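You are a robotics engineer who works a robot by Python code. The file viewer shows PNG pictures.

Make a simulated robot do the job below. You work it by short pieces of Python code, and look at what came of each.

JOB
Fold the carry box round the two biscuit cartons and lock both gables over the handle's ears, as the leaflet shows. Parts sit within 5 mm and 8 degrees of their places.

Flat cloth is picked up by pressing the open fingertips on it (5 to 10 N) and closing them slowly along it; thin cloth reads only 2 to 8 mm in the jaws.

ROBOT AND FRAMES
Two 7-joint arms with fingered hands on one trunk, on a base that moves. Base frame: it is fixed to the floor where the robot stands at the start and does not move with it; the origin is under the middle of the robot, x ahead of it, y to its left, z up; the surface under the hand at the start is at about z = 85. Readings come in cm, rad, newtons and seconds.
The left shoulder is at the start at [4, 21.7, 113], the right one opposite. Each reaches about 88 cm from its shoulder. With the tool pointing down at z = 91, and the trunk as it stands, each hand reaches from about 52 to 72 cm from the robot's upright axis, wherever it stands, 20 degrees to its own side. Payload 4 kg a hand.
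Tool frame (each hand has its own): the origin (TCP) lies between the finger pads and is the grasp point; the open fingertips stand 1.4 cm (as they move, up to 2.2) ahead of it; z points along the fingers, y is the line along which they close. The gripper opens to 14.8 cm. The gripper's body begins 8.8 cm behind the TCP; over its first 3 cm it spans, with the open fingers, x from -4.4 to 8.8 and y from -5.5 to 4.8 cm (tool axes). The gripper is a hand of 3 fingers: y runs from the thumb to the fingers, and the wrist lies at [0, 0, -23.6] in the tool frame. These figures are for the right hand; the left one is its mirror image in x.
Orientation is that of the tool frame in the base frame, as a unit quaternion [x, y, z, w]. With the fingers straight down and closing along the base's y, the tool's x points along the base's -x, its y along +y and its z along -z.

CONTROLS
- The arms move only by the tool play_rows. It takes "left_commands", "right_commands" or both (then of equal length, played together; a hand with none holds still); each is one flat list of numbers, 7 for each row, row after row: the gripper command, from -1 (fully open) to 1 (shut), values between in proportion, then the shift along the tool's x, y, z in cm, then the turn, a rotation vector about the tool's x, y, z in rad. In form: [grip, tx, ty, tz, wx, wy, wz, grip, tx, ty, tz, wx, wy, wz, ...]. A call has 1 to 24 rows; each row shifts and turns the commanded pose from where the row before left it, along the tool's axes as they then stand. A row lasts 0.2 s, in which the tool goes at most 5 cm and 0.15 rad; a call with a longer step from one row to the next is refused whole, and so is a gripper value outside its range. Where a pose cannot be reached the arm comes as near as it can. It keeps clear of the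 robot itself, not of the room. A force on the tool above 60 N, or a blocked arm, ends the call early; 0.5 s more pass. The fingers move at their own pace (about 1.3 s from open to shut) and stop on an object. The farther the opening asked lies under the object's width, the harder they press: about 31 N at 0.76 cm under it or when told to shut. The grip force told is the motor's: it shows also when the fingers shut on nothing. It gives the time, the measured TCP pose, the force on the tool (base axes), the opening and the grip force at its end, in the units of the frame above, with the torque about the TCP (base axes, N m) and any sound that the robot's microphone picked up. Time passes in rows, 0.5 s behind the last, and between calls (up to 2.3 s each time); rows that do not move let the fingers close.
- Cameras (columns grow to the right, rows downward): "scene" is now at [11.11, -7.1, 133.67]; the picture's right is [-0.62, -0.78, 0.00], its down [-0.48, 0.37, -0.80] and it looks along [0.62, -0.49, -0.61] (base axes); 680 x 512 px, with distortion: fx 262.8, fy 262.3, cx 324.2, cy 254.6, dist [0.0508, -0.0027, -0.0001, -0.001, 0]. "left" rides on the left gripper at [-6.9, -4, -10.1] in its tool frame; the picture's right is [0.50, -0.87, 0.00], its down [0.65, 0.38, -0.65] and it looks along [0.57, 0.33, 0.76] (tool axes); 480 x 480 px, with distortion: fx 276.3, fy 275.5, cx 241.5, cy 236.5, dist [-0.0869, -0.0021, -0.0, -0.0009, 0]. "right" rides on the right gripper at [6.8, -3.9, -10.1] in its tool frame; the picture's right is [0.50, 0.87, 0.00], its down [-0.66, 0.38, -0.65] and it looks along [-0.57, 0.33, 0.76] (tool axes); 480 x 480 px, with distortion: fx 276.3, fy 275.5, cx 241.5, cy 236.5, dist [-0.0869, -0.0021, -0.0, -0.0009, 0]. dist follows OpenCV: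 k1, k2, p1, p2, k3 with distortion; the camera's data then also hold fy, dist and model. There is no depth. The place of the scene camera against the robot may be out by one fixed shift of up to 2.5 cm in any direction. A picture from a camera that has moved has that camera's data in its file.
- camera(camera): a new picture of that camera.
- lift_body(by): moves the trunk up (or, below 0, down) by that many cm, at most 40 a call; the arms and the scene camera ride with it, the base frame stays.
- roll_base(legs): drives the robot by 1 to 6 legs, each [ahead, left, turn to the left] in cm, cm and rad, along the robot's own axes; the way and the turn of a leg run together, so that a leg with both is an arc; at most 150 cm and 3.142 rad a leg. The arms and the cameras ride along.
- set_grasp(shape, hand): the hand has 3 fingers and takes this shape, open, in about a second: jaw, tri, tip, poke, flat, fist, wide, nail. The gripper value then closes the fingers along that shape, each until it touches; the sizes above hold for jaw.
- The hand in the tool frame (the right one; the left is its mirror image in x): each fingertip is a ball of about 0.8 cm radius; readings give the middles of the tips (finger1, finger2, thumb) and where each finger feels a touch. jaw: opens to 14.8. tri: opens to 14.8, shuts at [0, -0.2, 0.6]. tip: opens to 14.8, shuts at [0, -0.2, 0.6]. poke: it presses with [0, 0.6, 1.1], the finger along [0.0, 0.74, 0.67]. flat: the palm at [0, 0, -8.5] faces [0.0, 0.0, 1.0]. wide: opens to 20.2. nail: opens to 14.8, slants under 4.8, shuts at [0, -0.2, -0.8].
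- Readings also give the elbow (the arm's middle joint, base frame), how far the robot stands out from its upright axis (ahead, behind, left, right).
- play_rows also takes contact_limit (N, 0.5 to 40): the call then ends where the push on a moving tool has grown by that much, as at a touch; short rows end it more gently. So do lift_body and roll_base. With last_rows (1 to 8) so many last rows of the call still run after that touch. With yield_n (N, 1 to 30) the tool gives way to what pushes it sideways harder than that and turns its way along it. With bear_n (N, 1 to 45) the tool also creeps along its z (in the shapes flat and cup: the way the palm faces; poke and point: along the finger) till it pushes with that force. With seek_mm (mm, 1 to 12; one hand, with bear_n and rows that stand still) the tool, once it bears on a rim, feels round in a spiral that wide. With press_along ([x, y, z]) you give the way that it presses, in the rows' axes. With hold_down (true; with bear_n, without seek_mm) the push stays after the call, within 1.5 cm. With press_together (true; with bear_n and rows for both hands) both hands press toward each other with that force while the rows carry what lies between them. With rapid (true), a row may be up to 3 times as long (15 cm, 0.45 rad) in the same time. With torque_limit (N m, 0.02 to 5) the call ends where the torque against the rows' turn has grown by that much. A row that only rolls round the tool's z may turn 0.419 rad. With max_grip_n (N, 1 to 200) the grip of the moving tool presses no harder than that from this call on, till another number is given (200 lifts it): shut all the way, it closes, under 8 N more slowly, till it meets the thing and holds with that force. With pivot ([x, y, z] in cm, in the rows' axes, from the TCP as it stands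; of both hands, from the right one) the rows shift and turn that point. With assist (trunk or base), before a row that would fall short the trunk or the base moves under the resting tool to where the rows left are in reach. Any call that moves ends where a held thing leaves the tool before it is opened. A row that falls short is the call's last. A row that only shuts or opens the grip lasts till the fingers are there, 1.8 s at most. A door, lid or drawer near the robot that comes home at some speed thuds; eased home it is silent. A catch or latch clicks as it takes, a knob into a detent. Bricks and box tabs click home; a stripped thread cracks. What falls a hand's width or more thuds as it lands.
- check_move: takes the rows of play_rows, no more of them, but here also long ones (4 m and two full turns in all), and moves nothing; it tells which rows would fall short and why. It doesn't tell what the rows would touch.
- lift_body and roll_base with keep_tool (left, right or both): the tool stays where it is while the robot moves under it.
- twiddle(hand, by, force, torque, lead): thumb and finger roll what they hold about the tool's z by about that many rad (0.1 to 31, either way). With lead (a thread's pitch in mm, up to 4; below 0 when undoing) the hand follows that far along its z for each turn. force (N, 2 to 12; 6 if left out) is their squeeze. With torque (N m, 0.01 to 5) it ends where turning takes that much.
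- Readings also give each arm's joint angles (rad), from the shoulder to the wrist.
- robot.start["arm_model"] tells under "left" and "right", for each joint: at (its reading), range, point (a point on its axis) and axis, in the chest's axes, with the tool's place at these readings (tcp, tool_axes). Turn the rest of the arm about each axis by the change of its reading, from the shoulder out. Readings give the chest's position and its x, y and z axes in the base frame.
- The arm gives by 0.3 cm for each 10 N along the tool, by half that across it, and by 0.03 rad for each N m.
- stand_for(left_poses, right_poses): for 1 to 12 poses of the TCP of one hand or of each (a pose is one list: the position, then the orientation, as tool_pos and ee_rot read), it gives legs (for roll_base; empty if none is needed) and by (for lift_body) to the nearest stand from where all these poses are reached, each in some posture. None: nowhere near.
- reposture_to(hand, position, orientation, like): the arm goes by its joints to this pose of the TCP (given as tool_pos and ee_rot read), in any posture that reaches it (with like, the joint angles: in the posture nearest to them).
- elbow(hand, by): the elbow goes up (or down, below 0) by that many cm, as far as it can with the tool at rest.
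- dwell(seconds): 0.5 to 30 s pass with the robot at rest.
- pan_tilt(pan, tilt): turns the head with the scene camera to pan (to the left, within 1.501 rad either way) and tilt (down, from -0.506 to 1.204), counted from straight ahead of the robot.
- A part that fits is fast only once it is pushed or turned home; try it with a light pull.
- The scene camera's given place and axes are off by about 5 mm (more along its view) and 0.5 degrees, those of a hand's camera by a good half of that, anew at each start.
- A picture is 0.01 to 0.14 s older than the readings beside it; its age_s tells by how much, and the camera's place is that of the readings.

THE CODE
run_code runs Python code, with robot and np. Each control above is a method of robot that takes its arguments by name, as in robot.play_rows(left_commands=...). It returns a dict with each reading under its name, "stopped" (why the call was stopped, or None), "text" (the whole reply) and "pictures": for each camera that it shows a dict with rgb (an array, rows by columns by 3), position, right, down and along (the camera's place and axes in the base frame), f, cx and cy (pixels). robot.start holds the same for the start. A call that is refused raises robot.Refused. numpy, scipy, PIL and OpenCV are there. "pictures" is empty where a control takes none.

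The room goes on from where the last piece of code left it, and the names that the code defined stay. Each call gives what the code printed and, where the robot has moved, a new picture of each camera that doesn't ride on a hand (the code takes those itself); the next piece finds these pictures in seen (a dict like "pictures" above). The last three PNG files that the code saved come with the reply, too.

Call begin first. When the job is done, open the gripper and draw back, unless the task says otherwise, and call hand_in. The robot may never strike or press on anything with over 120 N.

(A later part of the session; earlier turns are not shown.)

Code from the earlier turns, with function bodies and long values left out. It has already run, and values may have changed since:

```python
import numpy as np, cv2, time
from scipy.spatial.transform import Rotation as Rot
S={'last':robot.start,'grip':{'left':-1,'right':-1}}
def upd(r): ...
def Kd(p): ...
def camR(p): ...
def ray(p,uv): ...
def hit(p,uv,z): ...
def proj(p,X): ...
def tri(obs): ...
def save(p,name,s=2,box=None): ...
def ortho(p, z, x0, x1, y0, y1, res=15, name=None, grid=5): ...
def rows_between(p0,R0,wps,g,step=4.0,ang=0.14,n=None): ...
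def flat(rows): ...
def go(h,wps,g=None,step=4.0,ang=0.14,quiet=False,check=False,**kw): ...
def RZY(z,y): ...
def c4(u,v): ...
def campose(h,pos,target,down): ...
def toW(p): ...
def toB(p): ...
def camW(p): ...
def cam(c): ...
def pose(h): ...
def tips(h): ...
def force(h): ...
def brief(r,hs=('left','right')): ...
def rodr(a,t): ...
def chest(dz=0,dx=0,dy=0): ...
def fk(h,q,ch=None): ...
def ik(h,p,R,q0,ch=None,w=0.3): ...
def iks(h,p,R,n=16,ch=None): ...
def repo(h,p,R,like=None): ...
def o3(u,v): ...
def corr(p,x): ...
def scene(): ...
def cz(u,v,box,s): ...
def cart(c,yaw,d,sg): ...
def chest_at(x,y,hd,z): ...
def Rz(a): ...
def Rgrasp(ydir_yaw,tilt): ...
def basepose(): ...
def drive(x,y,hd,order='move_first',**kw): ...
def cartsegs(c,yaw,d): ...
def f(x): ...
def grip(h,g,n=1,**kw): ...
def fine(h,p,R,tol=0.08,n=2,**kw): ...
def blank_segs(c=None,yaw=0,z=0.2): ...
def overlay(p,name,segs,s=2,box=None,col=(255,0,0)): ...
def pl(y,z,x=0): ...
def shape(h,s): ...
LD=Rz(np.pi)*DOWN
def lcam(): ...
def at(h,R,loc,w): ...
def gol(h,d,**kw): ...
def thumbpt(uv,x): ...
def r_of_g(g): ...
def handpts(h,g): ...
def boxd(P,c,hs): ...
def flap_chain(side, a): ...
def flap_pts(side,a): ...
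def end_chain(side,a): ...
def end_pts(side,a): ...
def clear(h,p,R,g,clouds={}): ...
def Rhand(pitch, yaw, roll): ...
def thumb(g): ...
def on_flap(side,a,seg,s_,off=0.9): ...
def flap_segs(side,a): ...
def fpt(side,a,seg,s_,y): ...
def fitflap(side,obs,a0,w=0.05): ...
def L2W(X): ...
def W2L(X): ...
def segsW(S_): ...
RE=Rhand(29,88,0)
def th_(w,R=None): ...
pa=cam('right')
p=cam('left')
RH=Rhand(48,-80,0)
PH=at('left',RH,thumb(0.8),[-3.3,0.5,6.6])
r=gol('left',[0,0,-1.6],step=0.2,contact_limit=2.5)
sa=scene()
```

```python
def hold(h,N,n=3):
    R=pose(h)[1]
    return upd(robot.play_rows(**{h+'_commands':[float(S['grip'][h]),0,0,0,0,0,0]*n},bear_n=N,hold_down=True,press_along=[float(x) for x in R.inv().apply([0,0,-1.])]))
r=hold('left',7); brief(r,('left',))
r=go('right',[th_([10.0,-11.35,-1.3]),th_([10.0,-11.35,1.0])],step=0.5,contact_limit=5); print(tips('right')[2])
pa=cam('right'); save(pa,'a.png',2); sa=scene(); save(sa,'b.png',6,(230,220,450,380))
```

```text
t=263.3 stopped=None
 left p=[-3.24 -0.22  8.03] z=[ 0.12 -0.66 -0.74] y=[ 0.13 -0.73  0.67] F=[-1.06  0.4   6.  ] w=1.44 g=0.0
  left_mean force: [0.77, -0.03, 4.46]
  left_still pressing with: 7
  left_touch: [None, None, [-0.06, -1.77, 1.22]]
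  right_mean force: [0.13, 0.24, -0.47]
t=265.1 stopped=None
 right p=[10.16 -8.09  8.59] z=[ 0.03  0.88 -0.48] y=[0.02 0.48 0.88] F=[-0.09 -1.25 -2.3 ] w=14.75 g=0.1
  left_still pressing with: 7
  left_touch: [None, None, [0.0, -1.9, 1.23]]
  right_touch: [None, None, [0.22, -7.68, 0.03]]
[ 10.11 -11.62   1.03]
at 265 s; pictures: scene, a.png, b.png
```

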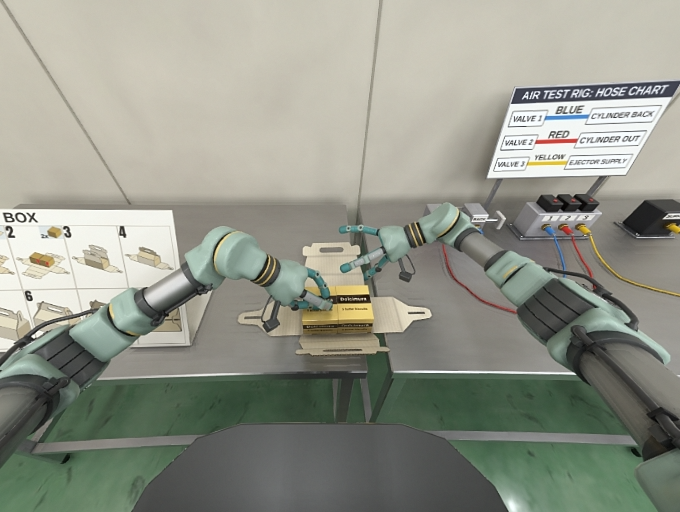

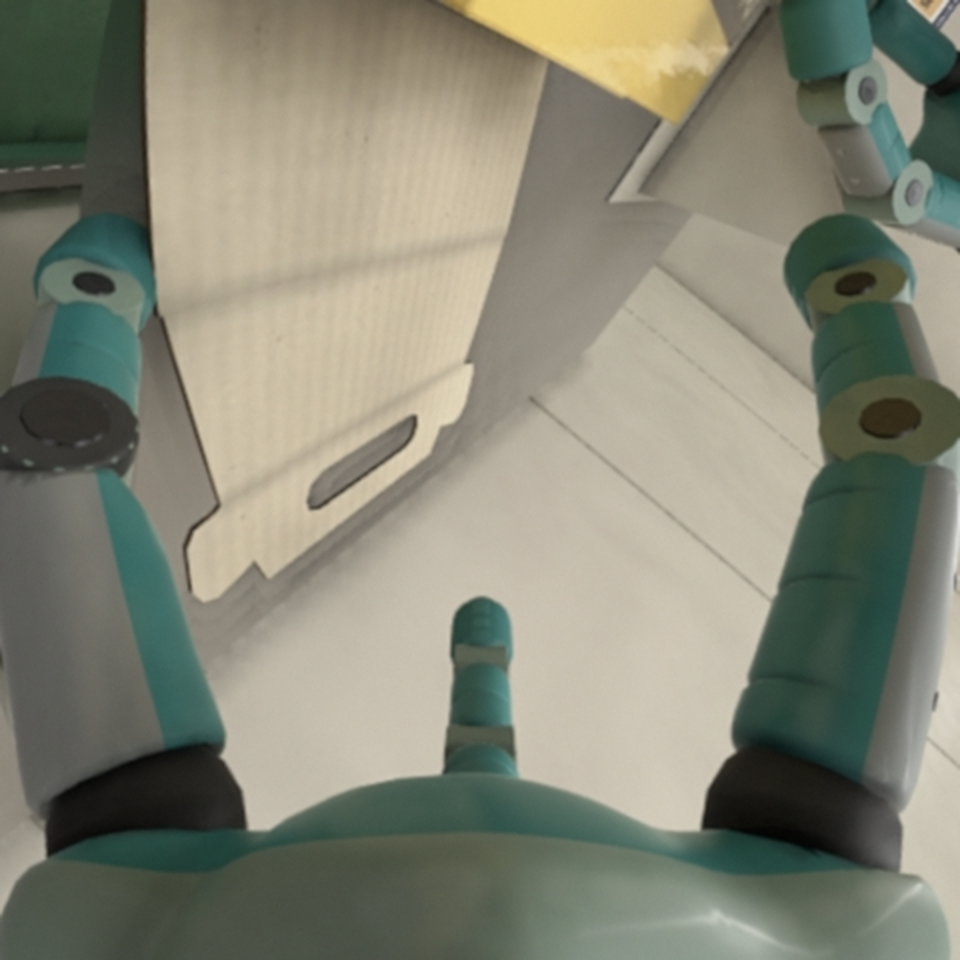

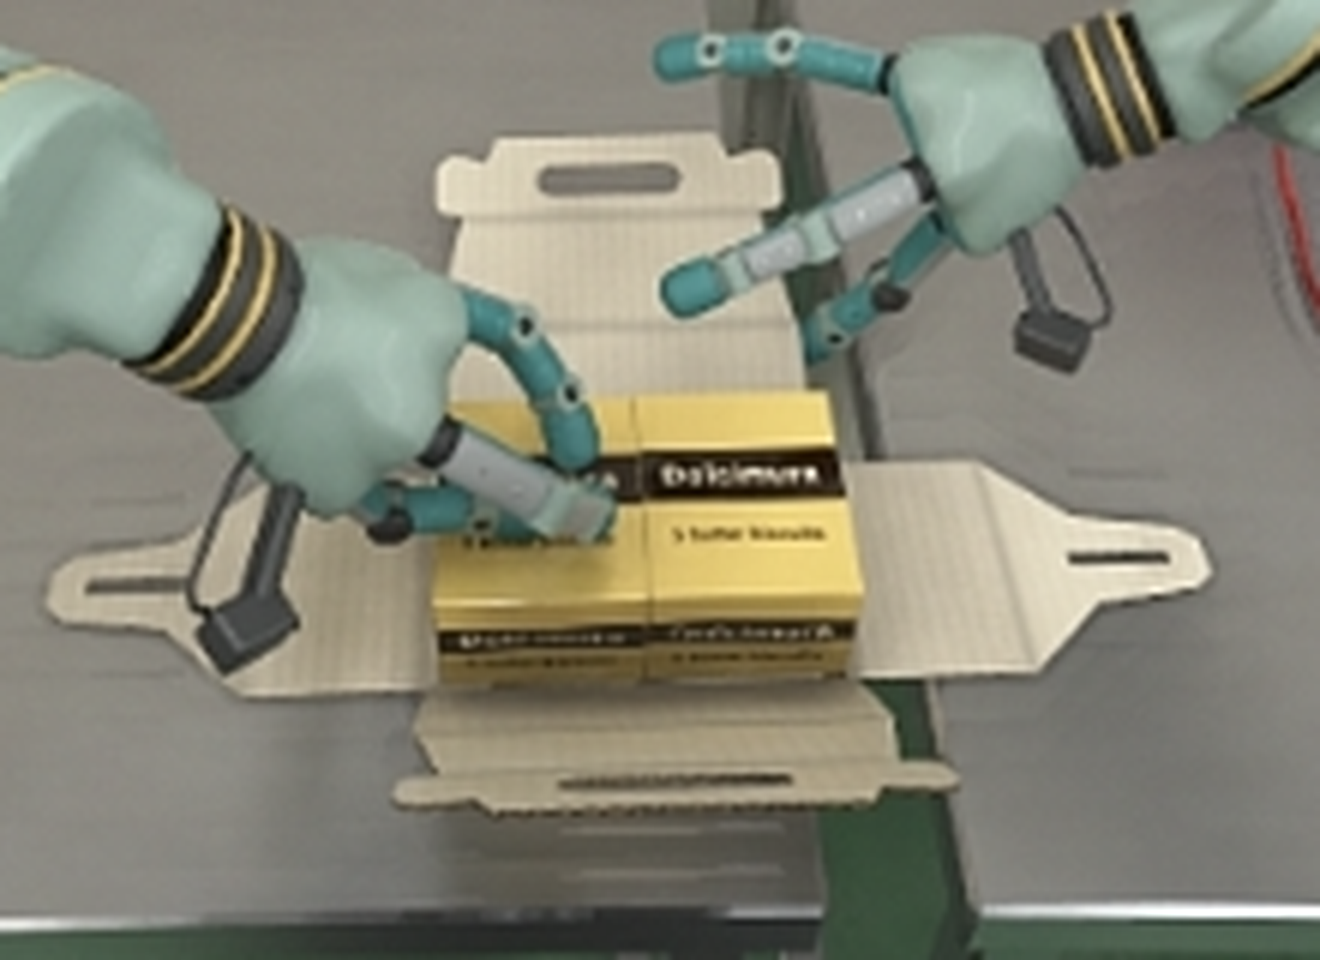

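```python
r=hold('left',10,2)
hx=3.37
def arc_far(a,rho,y,pit,roll):
    R=Rhand(pit,89,roll); t=np.radians(a); return (at('right',R,thumb(-1),[hx+rho*np.cos(t),y,0.12+rho*np.sin(t)]),R)
pl2=[arc_far(a,6.6,y,pit,ro) for a,y,pit,ro in((15,-11.35,26,-3),(25,-11.2,22,-8),(35,-11.1,18,-13),(45,-11.0,15,-18),(52,-11.0,15,-20))]
for (P_,R_),a in zip(pl2,(23,33,43,53,60)): print(clear('right',P_,R_,-1,{'far':L2W(flap_pts(1,[a]*3))}))
r=go('right',pl2,step=0.6,ang=0.05,contact_limit=6); print(tips('right')[2])
pa=cam('right'); save(pa,'a.png',2); sa=scene(); save(sa,'b.png',6,(230,220,450,380))
```

```text
| T1 th2 1.4 | far th2 -0.6
 | far th2 -0.6
 | far th2 -0.5
 | far th2 -0.4
 | far th2 -0.3
t=269.2 stopped=None
 right p=[ 4.73 -9.38 12.84] z=[ 0.02  0.97 -0.26] y=[-0.34  0.25  0.91] F=[ 0.08 -0.18 -0.8 ] w=14.65 g=0.0
  left_still pressing with: 10
  left_touch: [None, None, [-0.02, -1.83, 1.32]]
  right_touch: [None, None, [0.49, -7.5, -0.29]]
[  7.42 -10.87   5.39]
at 269 s; pictures: scene, a.png, b.png
```

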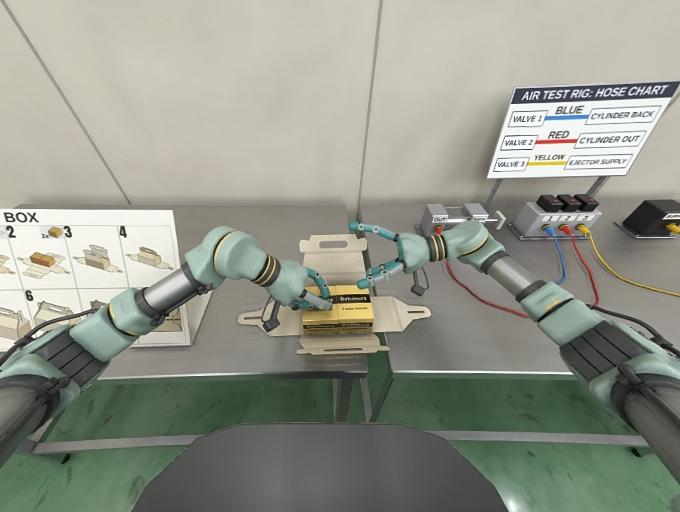

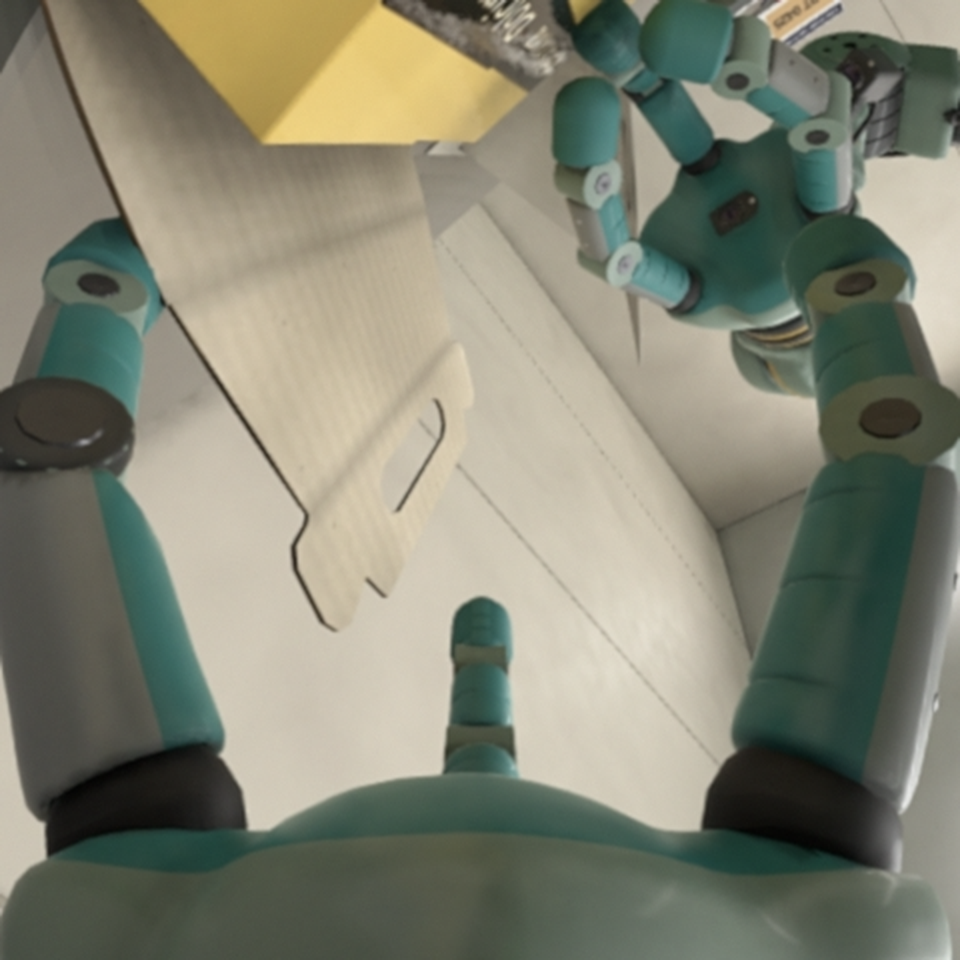

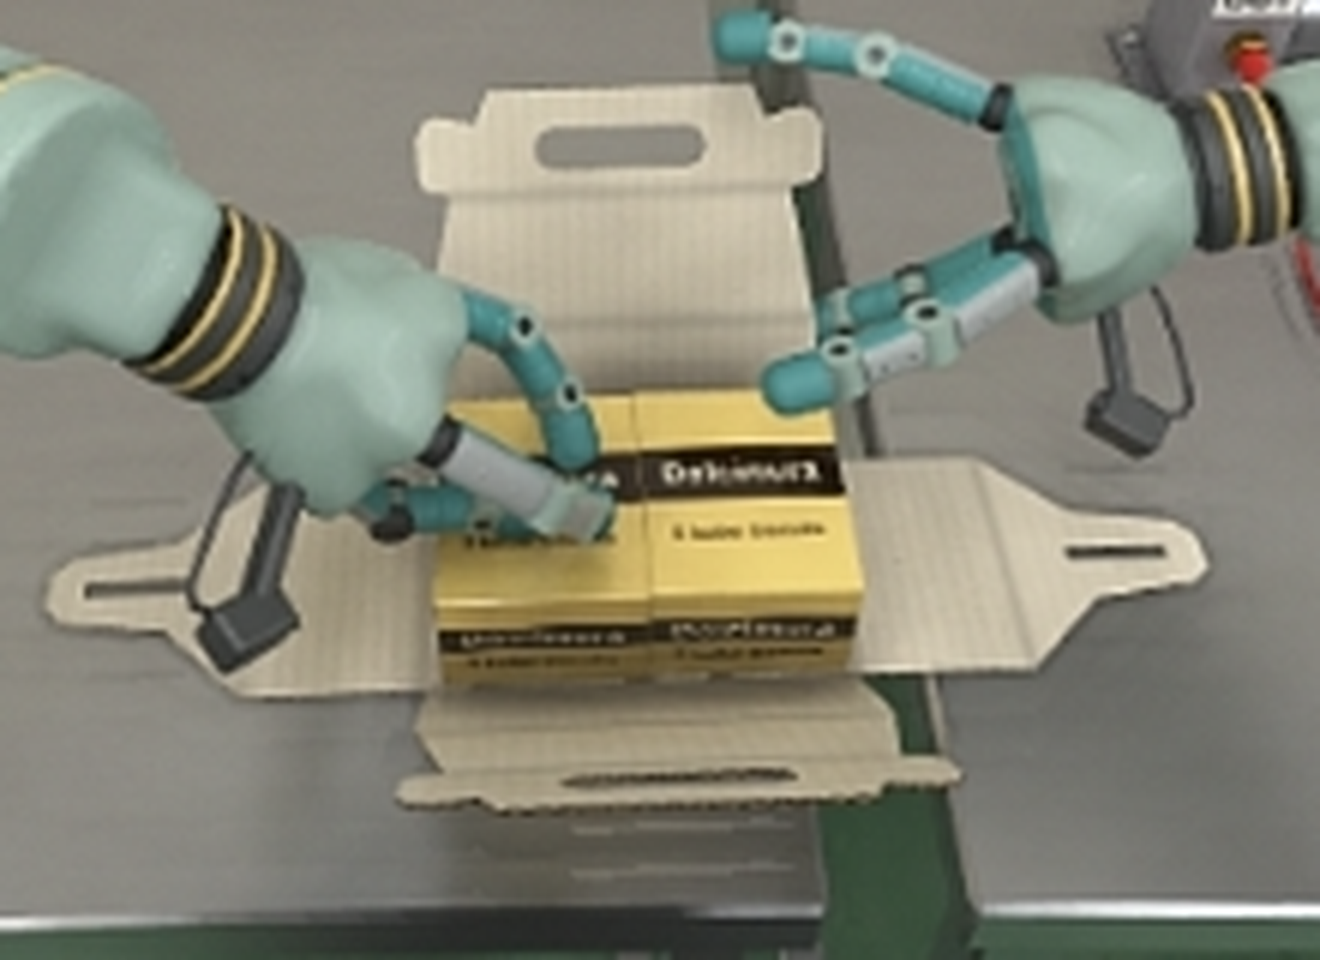

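```python
hx=3.5
pl3=[arc_far(a,6.5,y,pit,ro) for a,y,pit,ro in((62,-10.8,15,-28),(72,-10.7,15,-38),(79,-10.7,15,-45),(84,-10.7,15,-48))]
LH=pose('left'); H_,_=handpts('left',0.8); LP=LH[0]+LH[1].apply(H_[:,:3])
for (P_,R_),a in zip(pl3,(70,80,87,92)): print(clear('right',P_,R_,-1,{'far':L2W(flap_pts(1,[a]*3)),'near':L2W(flap_pts(-1,[55]*3)),'L':LP}), clear('left',*LH,0.8,{'far':L2W(flap_pts(1,[a]*3))}))
r=go('right',pl3,step=0.5,ang=0.05,contact_limit=6); print(tips('right')[2])
pa=cam('right'); save(pa,'a.png',2); sa=scene(); save(sa,'b.png',6,(230,220,450,380))
```

```text
| far th2 -0.3  | cart f12 1.5 f22 1.5 th2 -0.0
 | cart th2 1.9 | far th2 -0.2  | cart f12 1.5 f22 1.5 th2 -0.0
 | cart th2 1.2 | far th2 -0.2  | cart f12 1.5 f22 1.5 th2 -0.0 | far f10 1.9
 | cart th2 0.7 | far th2 -0.1  | cart f12 1.5 f22 1.5 th2 -0.0 | far f10 0.8
t=272.9 stopped=None
 right p=[-2.13 -9.97 12.13] z=[ 0.01  0.96 -0.26] y=[-0.74  0.19  0.65] F=[1.76 0.47 0.1 ] w=14.75 g=0.0
  left_still pressing with: 10
  left_touch: [None, None, [0.0, -1.77, 1.28]]
  right_touch: [None, None, [0.39, -7.68, -0.35]]
[  3.98 -11.04   6.58]
at 273 s; pictures: scene, a.png, b.png
```

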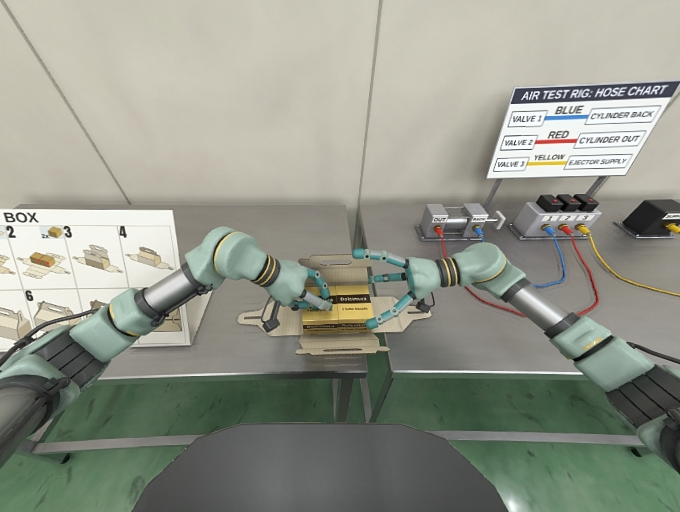

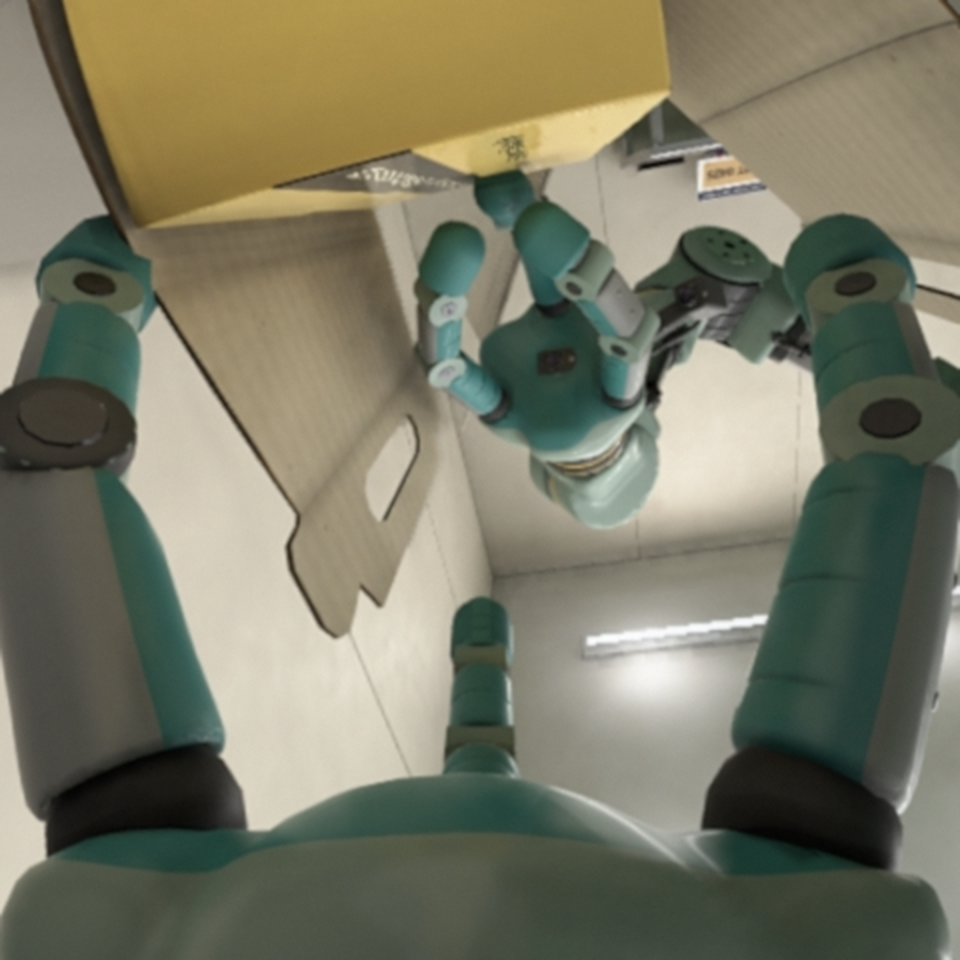

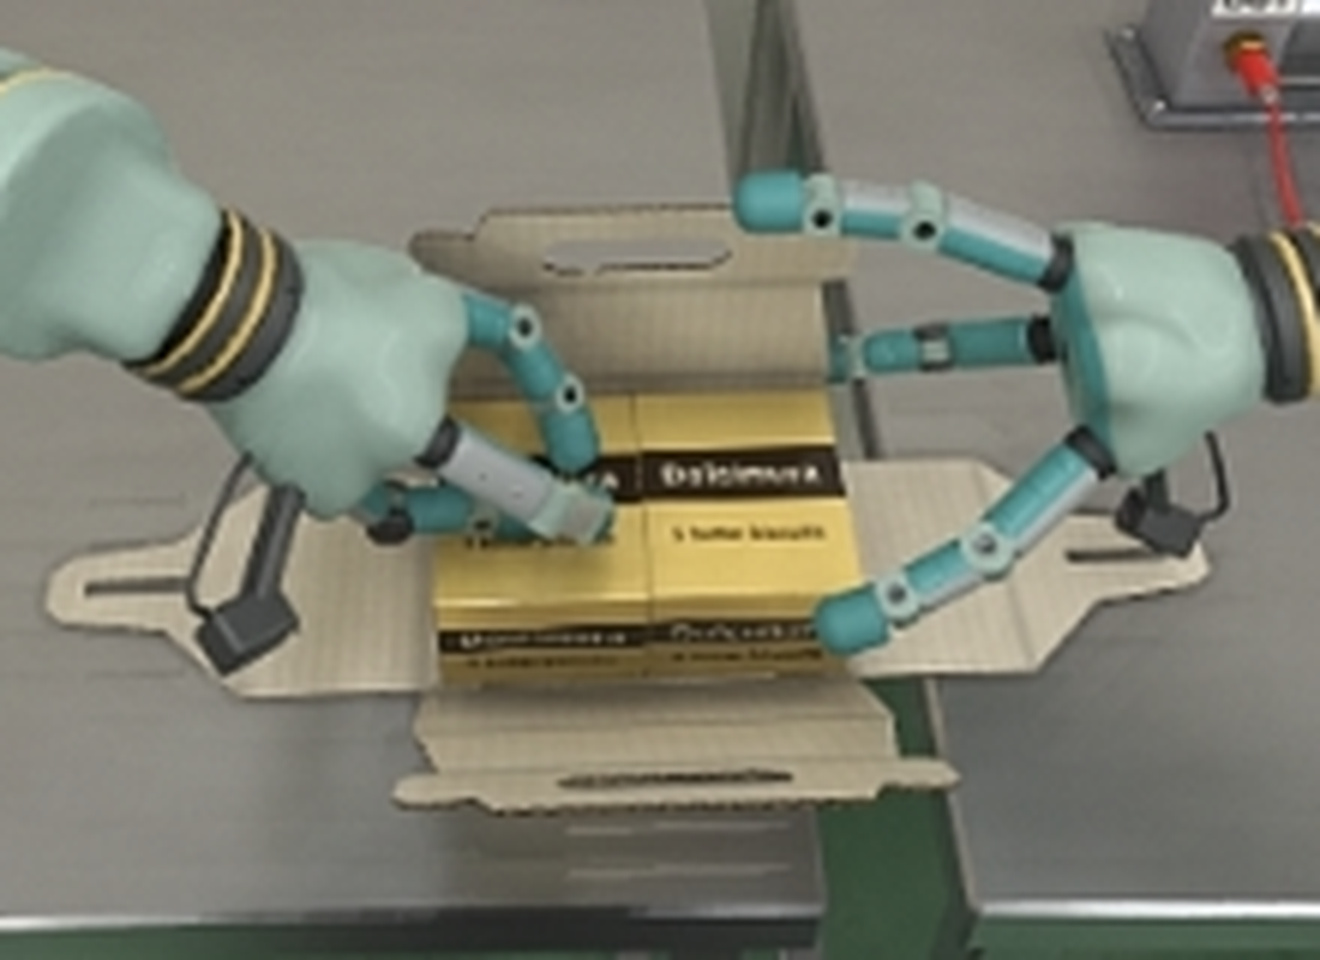

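```python
r=go('right',[pl3[2],pl3[1],pl3[0],arc_far(50,6.6,-10.8,15,-20),arc_far(36,6.8,-10.8,15,-10)],step=1.0,ang=0.08)
gol('right',[0,-5,1],quiet=True)
gol('left',[0,0.3,2.5],quiet=True); gol('left',[0,9,6],quiet=True)
go('right',[([-1,-20,16],Rhand(50,90,0))])
pa=cam('right'); overlay(pa,'a.png',segsW(flap_segs(-1,[55]*3)+flap_segs(1,[55]*3)+blank_segs()),2.5)
pl_=cam('left'); overlay(pl_,'c.png',segsW(flap_segs(-1,[55]*3)+flap_segs(1,[55]*3)+blank_segs()),2.5)
sa=scene(); overlay(sa,'b.png',segsW(flap_segs(-1,[55]*3)+flap_segs(1,[55]*3)+blank_segs()),6,(230,220,450,380))
```

```text
t=276.8 stopped=None
 right p=[ 7.75 -9.26 11.83] z=[ 0.02  0.97 -0.26] y=[-0.16  0.26  0.95] F=[-0.18 -0.08 -0.1 ] w=14.79 g=0.0
  left_still pressing with: 10
  left_touch: [None, None, [0.03, -1.89, 1.26]]
t=281.4 stopped=None
 right p=[ -0.89 -19.76  15.75] z=[ 0.    0.65 -0.76] y=[-0.    0.76  0.65] F=[-0.14 -0.17  0.2 ] w=14.79 g=0.1
at 281 s; pictures: scene, a.png, c.png, b.png
```

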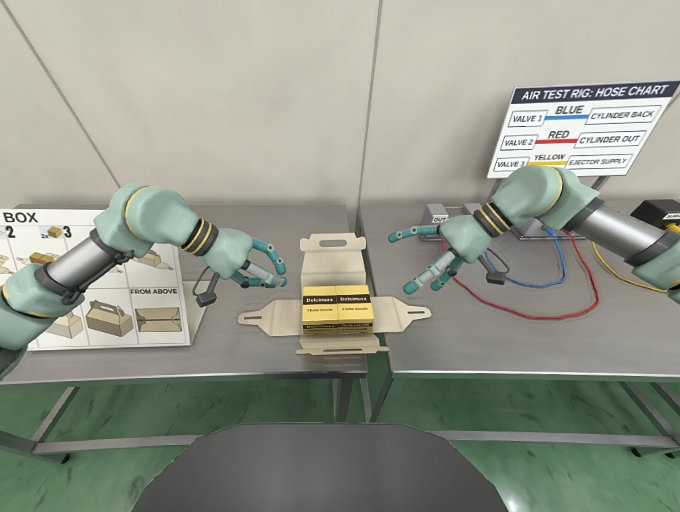

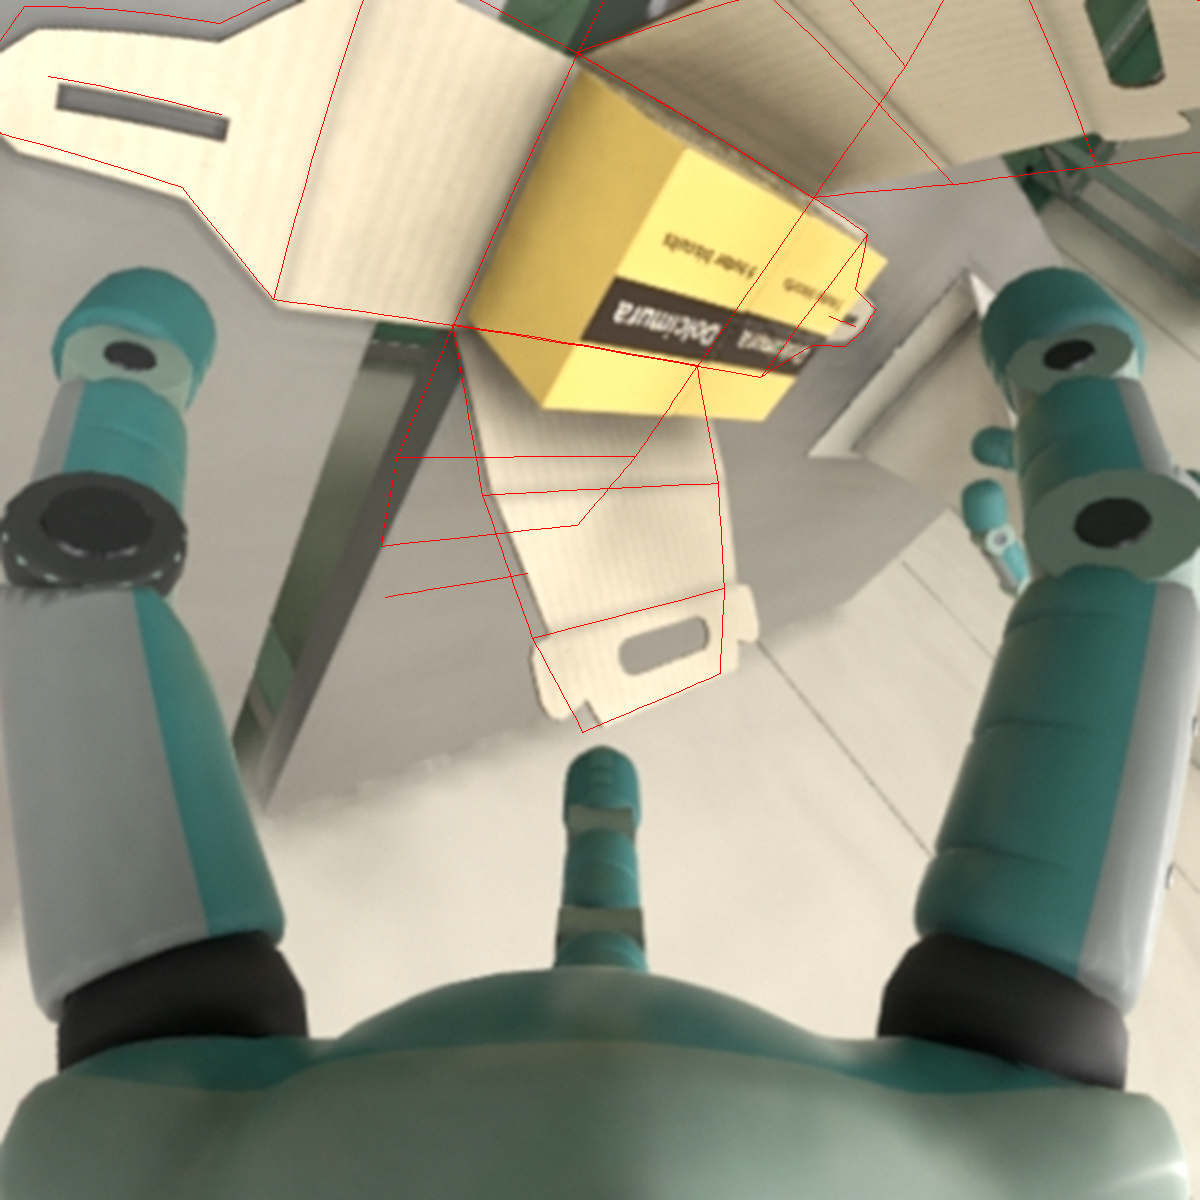

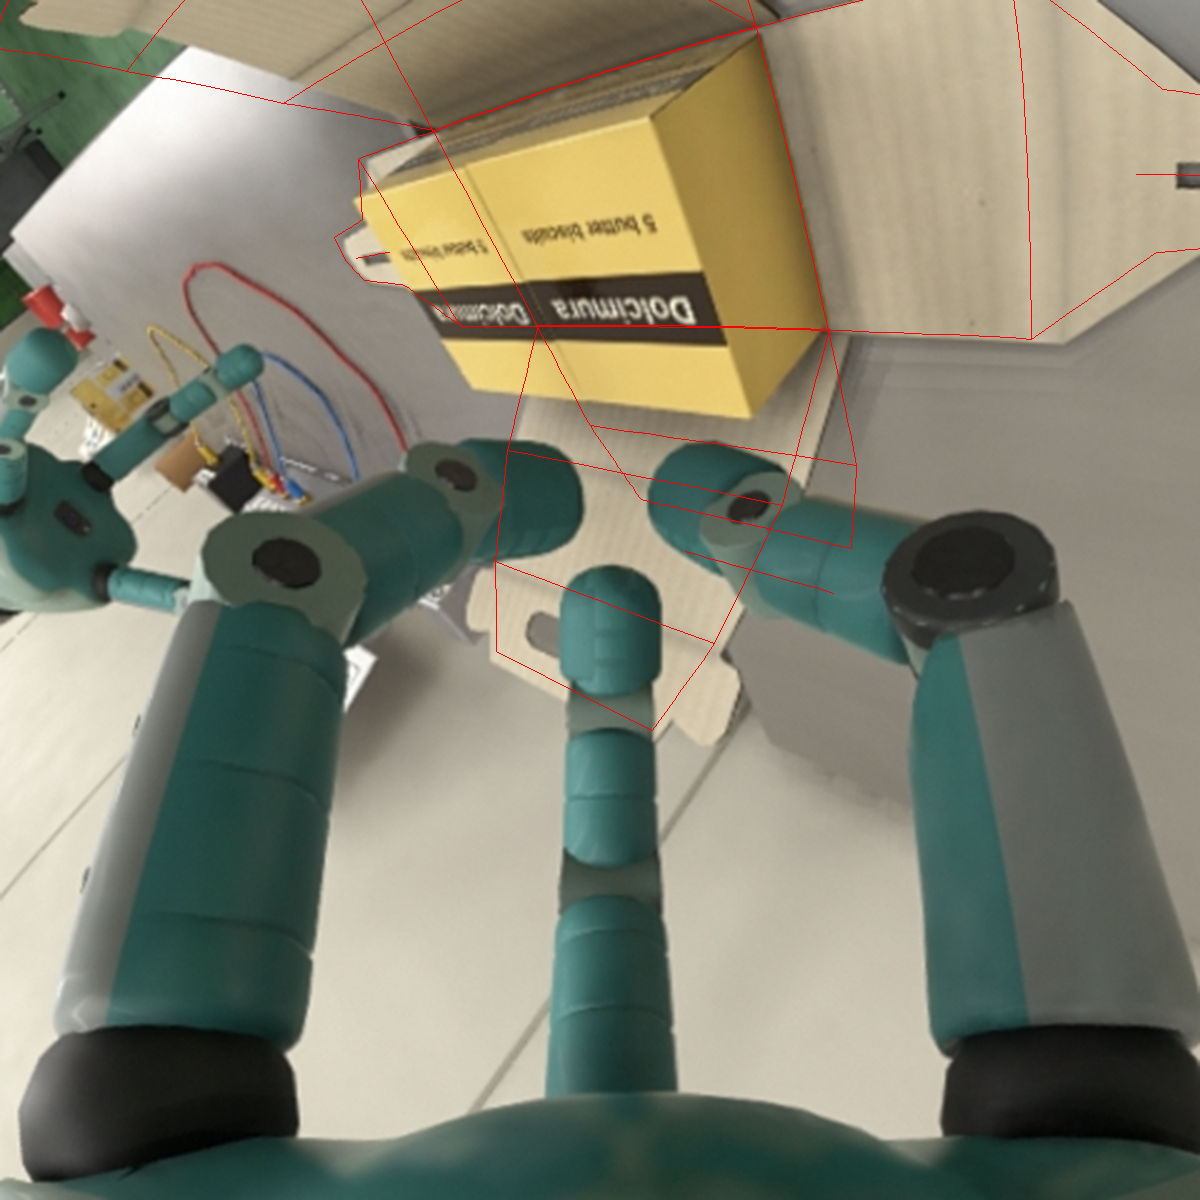

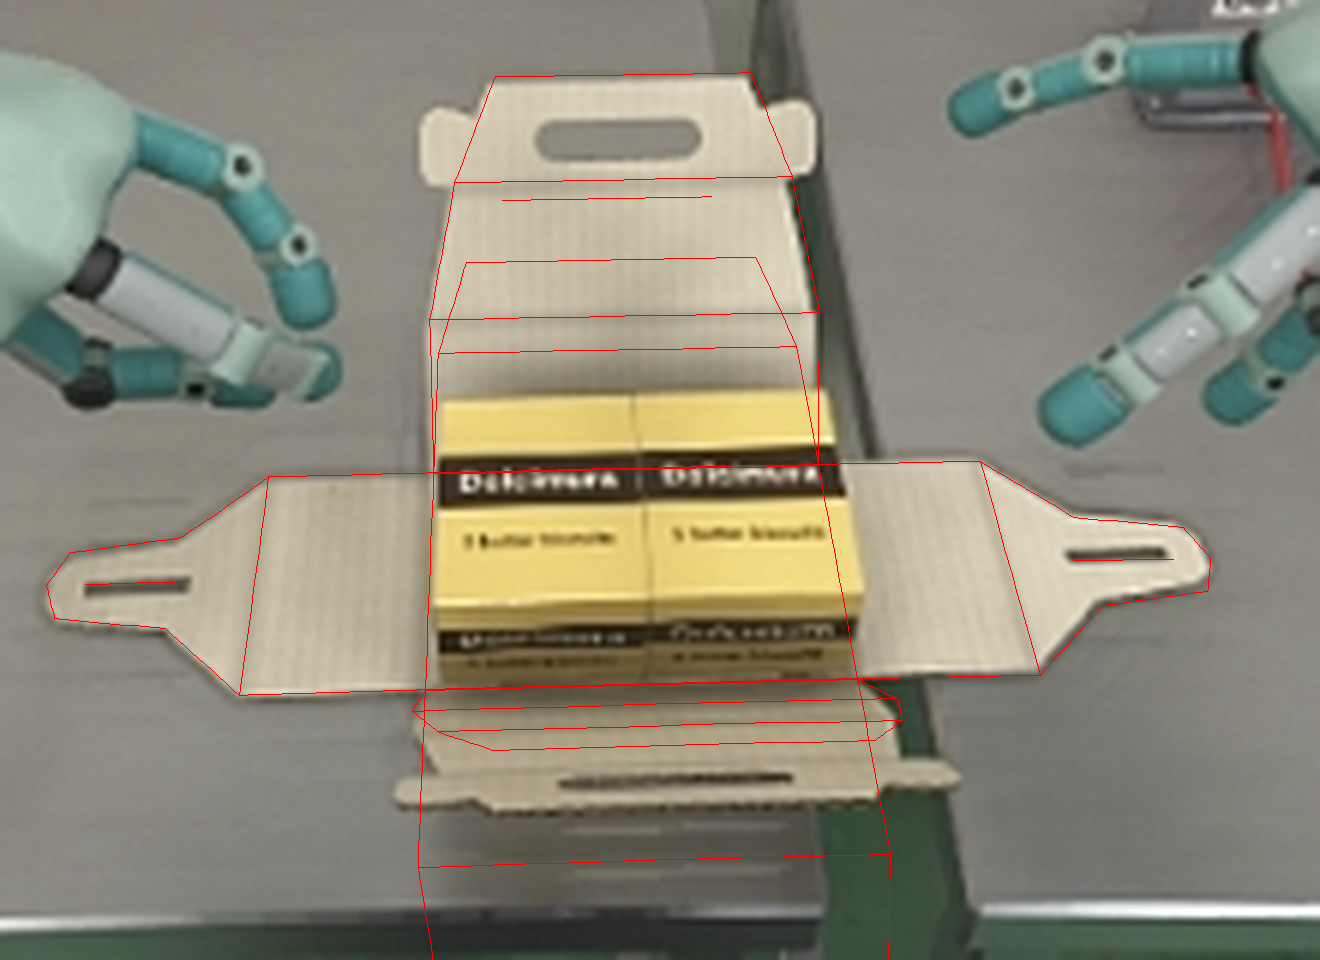

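```python
BC=np.array([-1.9,-3.8]); BY=0.028
def Wp(x,y,z): return Rz(BY).apply([x,y,z])+[BC[0],BC[1],0]
def Lhold(tau,lean=0):
    t=np.radians(tau); return Rz(BY)*Rot.from_rotvec([np.radians(lean),0,0])*RZY([np.sin(t),0,-np.cos(t)],[-np.cos(t),0,-np.sin(t)])
def fmid(g): return np.array([0,0.5*r_of_g(g),0.6])
def Lwp(x,z,tau,g=-1,y=0.3): R=Lhold(tau); return (at('left',R,fmid(g),Wp(x,y,z)),R,g)
def Rwp(a,roll=60,y=-5.7,yaw=78,pit=15):
    xz=on_flap(1,[a,a+4,a+4],1,2.1); R=Rz(BY)*Rhand(pit,yaw,roll); return (at('right',R,thumb(-1),Wp(xz[0]-BC[0],y,xz[1])),R,-1)
LW=[Lwp(-19.2,9.6,25),Lwp(-14.5,12.6,25),Lwp(-10.3,14.1,25),Lwp(-6.0,14.5,25),Lwp(-3.6,14.3,25),Lwp(-3.6,14.3,12),Lwp(-3.8,14.3,0),Lwp(-4.3,13.8,0,-0.7),Lwp(-4.4,11,0,-0.7)]
RWs=[Rwp(a) for a in(51,62,73,84,89,89,89,89,89)]
NA=[[47]*3,[55,65,68],[68,80,84],[82,98,102],[90,108,112],[90,108,112],[90,108,112],[90,104,104],[90,110,110]]; FA=[57,62,73,84,89,89,89,89,89]
ch=chest_at(-52,0,0.25,38)
ql=np.array(S['last']['left_joint angles']); qr=np.array(S['last']['right_joint angles']); ql[6]=0.3
for L,Rr,na,fa in zip(LW,RWs,NA,FA):
    cl={'near':L2W(flap_pts(-1,na)),'far':L2W(flap_pts(1,[fa,fa+4,fa+4]))}
    H_,_=handpts('right',-1); RP_=Rr[0]+Rr[1].apply(H_[:,:3])
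    ql,el=ik('left',L[0],L[1],ql,ch); qr,er=ik('right',Rr[0],Rr[1],qr,ch)
    print('L',ql,round(el,1),clear('left',L[0],L[1],L[2],dict(cl,RH=RP_))); print('   R',qr,round(er,1),clear('right',Rr[0],Rr[1],-1,cl))
```

```text
L [ 1.48 -0.18 -1.68  2.13 -2.84  2.18  1.3 ] 0.0 
   R [ 0.88  0.75 -0.82  0.9  -1.13  1.33  2.23] 0.0  | far th1 0.5
L [ 1.53 -0.14 -1.6   2.   -2.76  2.12  1.17] 0.0  | near f11 1.1 f22 1.2
   R [ 0.84  0.8  -0.8   1.03 -1.12  1.26  2.31] 0.0  | far th1 -0.3
L [ 1.54 -0.12 -1.56  1.87 -2.71  2.06  1.05] 0.0  | near f12 0.5 f22 0.4
   R [ 0.8   0.85 -0.78  1.15 -1.1   1.2   2.38] 0.0  | far th1 -0.2
L [ 1.54 -0.12 -1.55  1.72 -2.68  1.98  0.95] 0.0  | near f12 0.2 f22 0.2 | far th2 1.7
   R [ 0.75  0.89 -0.76  1.26 -1.08  1.14  2.44] 0.0  | far th1 -0.1
L [ 1.53 -0.13 -1.54  1.63 -2.67  1.94  0.89] 0.0  | near f12 0.0 f22 -0.0
   R [ 0.73  0.91 -0.75  1.31 -1.07  1.12  2.46] 0.0  | far th2 -0.0
L [ 1.52 -0.17 -1.48  1.39 -2.48  1.96  0.67] 0.0  | near f12 0.0 f22 -0.0
   R [ 0.73  0.91 -0.75  1.31 -1.07  1.12  2.46] 0.0  | far th2 -0.0
L [ 1.52 -0.23 -1.47  1.12 -2.34  2.02  0.45] 0.0  | near f12 0.2 f22 0.2 | far th1 1.7
   R [ 0.73  0.91 -0.75  1.31 -1.07  1.12  2.46] 0.0  | far th2 -0.0
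L [ 1.5  -0.22 -1.47  1.18 -2.35  2.03  0.49] 0.0  | near f12 -0.1 f22 -0.1 | far th1 0.2
   R [ 0.73  0.91 -0.75  1.31 -1.07  1.12  2.46] 0.0  | far th2 -0.0
L [ 1.45 -0.21 -1.49  1.18 -2.38  1.99  0.51] 0.0  | near f12 -0.2 f22 -0.2 | far th0 -0.8
   R [ 0.73  0.91 -0.75  1.31 -1.07  1.12  2.46] 0.0  | far th2 -0.0
at 281 s; pictures: none, as the robot has not moved
```

```python
def go2(LWs,RWs_,step=2.0,ang=0.1,check=False,quiet=False,**kw):
    (pl0,Rl),(pr0,Rr)=pose('left'),pose('right'); gl,gr=S['grip']['left'],S['grip']['right']; rl=[];rr=[]
    for L,Q in zip(LWs,RWs_):
        k=max(len(rows_between(pl0,Rl,[L],gl,step,ang)),len(rows_between(pr0,Rr,[Q],gr,step,ang)))
        a=rows_between(pl0,Rl,[L],gl,n=k); b=rows_between(pr0,Rr,[Q],gr,n=k)
        for rows,g0 in((a,gl),(b,gr)):
            g1=rows[-1][0]
            for i,row in enumerate(rows): row[0]=g0+(g1-g0)*(i+1)/k
        rl+=a; rr+=b; pl0,Rl,gl=np.array(L[0],float),L[1],a[-1][0]; pr0,Rr,gr=np.array(Q[0],float),Q[1],b[-1][0]
    if check:
        print(len(rl),robot.check_move(left_commands=flat(rl[:24]),right_commands=flat(rr[:24]))['text']); return
    for i in range(0,len(rl),24):
        r=upd(robot.play_rows(left_commands=flat(rl[i:i+24]),right_commands=flat(rr[i:i+24]),**kw))
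        j=min(i+23,len(rl)-1); S['grip']['left']=rl[j][0]; S['grip']['right']=rr[j][0]
        if r['stopped']: break
    if not quiet: brief(r)
    return r
go('right',[([-4,-36,22],Rhand(35,80,20))],quiet=True)
go('left',[([-6,10,30],Rz(-0.6)*Rhand(70,-80,0)),([-10,0,32],Rz(-0.25)*Lhold(15))],g=-1,ang=0.12)
print(S['last']['left_joint angles'])
drive(-52.5,0,0.25); upd(robot.pan_tilt(pan=-0.3,tilt=0.75))
brief(S['last'])
go2([(LW[0][0]+[-1,0,14],LW[0][1]),(LW[0][0]+[-1,0,0],LW[0][1])],[(RWs[0][0]+[0,-6,1],RWs[0][1]),RWs[0]],step=4,ang=0.14,check=True)
```

```text
t=288.0 stopped=None
 left p=[-9.98 -0.05 31.89] z=[ 0.25 -0.06 -0.97] y=[-0.94  0.21 -0.25] F=[ 0.1   0.26 -0.1 ] w=14.67 g=0.1
[1.93, 0.302, -1.422, 1.988, -2.08, 2.005, 0.834]
base [-52.46  -0.25   0.26] None
t=290.9 stopped=None
 left p=[-12.06  11.17  31.78] z=[ 0.25  0.01 -0.97] y=[-0.97 -0.05 -0.25] F=[ 0.08 -0.41  0.3 ] w=14.67 g=0.0
 right p=[  3.4  -21.72  22.3 ] z=[-0.08  0.81 -0.58] y=[0.28 0.57 0.77] F=[ 0.36 -0.06 -0.3 ] w=14.79 g=0.0
11 every row is in reach
left fingertips at the last pose, as now bent (base frame): [[26.0, -37.9, 94.8], [20.5, -51.0, 94.7], [33.5, -48.8, 99.9]]
right fingertips at the last pose, as now bent (base frame): [[57.6, -63.9, 103.6], [61.6, -70.6, 91.7], [50.0, -62.4, 91.7]]
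at 291 s; pictures: scene
```

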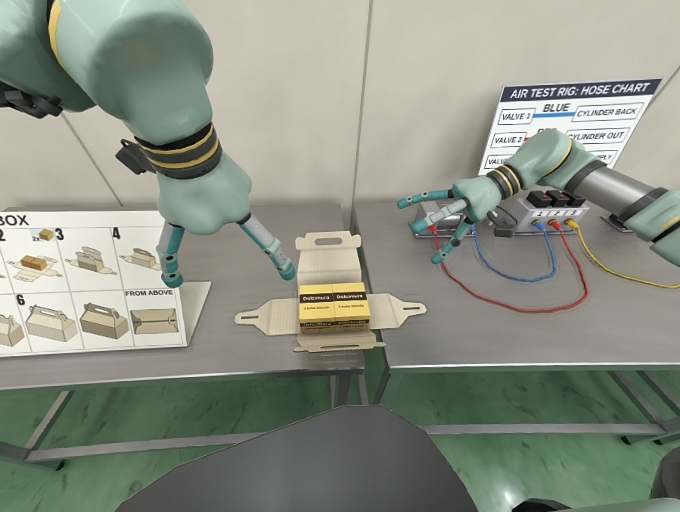

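```python
go2([(LW[0][0]+[-1,0,14],LW[0][1])],[(RWs[0][0]+[0,-7,1],RWs[0][1])],step=3,ang=0.12,quiet=True)
go2([(LW[0][0]+[-1,0,4],LW[0][1]),LW[0]],[(RWs[0][0]+[0,-4,0],RWs[0][1]),RWs[0]],step=1.5,contact_limit=4)
print(W2L(tips('left')),W2L(tips('right')))
save(cam('left'),'a.png',2); save(cam('right'),'b.png',2)
```

```text
t=300.2 stopped=None
 left p=[-17.45  -4.13  11.79] z=[ 0.42  0.01 -0.91] y=[-0.91 -0.02 -0.42] F=[-0.89  0.26  0.2 ] w=14.67 g=0.0
 right p=[ 16.88 -10.07  10.77] z=[ 0.18  0.95 -0.26] y=[ 0.87 -0.03  0.49] F=[-0.02 -0.45  0.3 ] w=14.79 g=0.1
[[-19.03   7.24   9.69]
 [-19.01  -7.01   9.52]
 [ -7.87   0.18  14.7 ]] [[19.17 -4.11 18.57]
 [25.49 -8.73  6.7 ]
 [11.56 -5.76  6.64]]
at 300 s; pictures: scene, a.png, b.png
```

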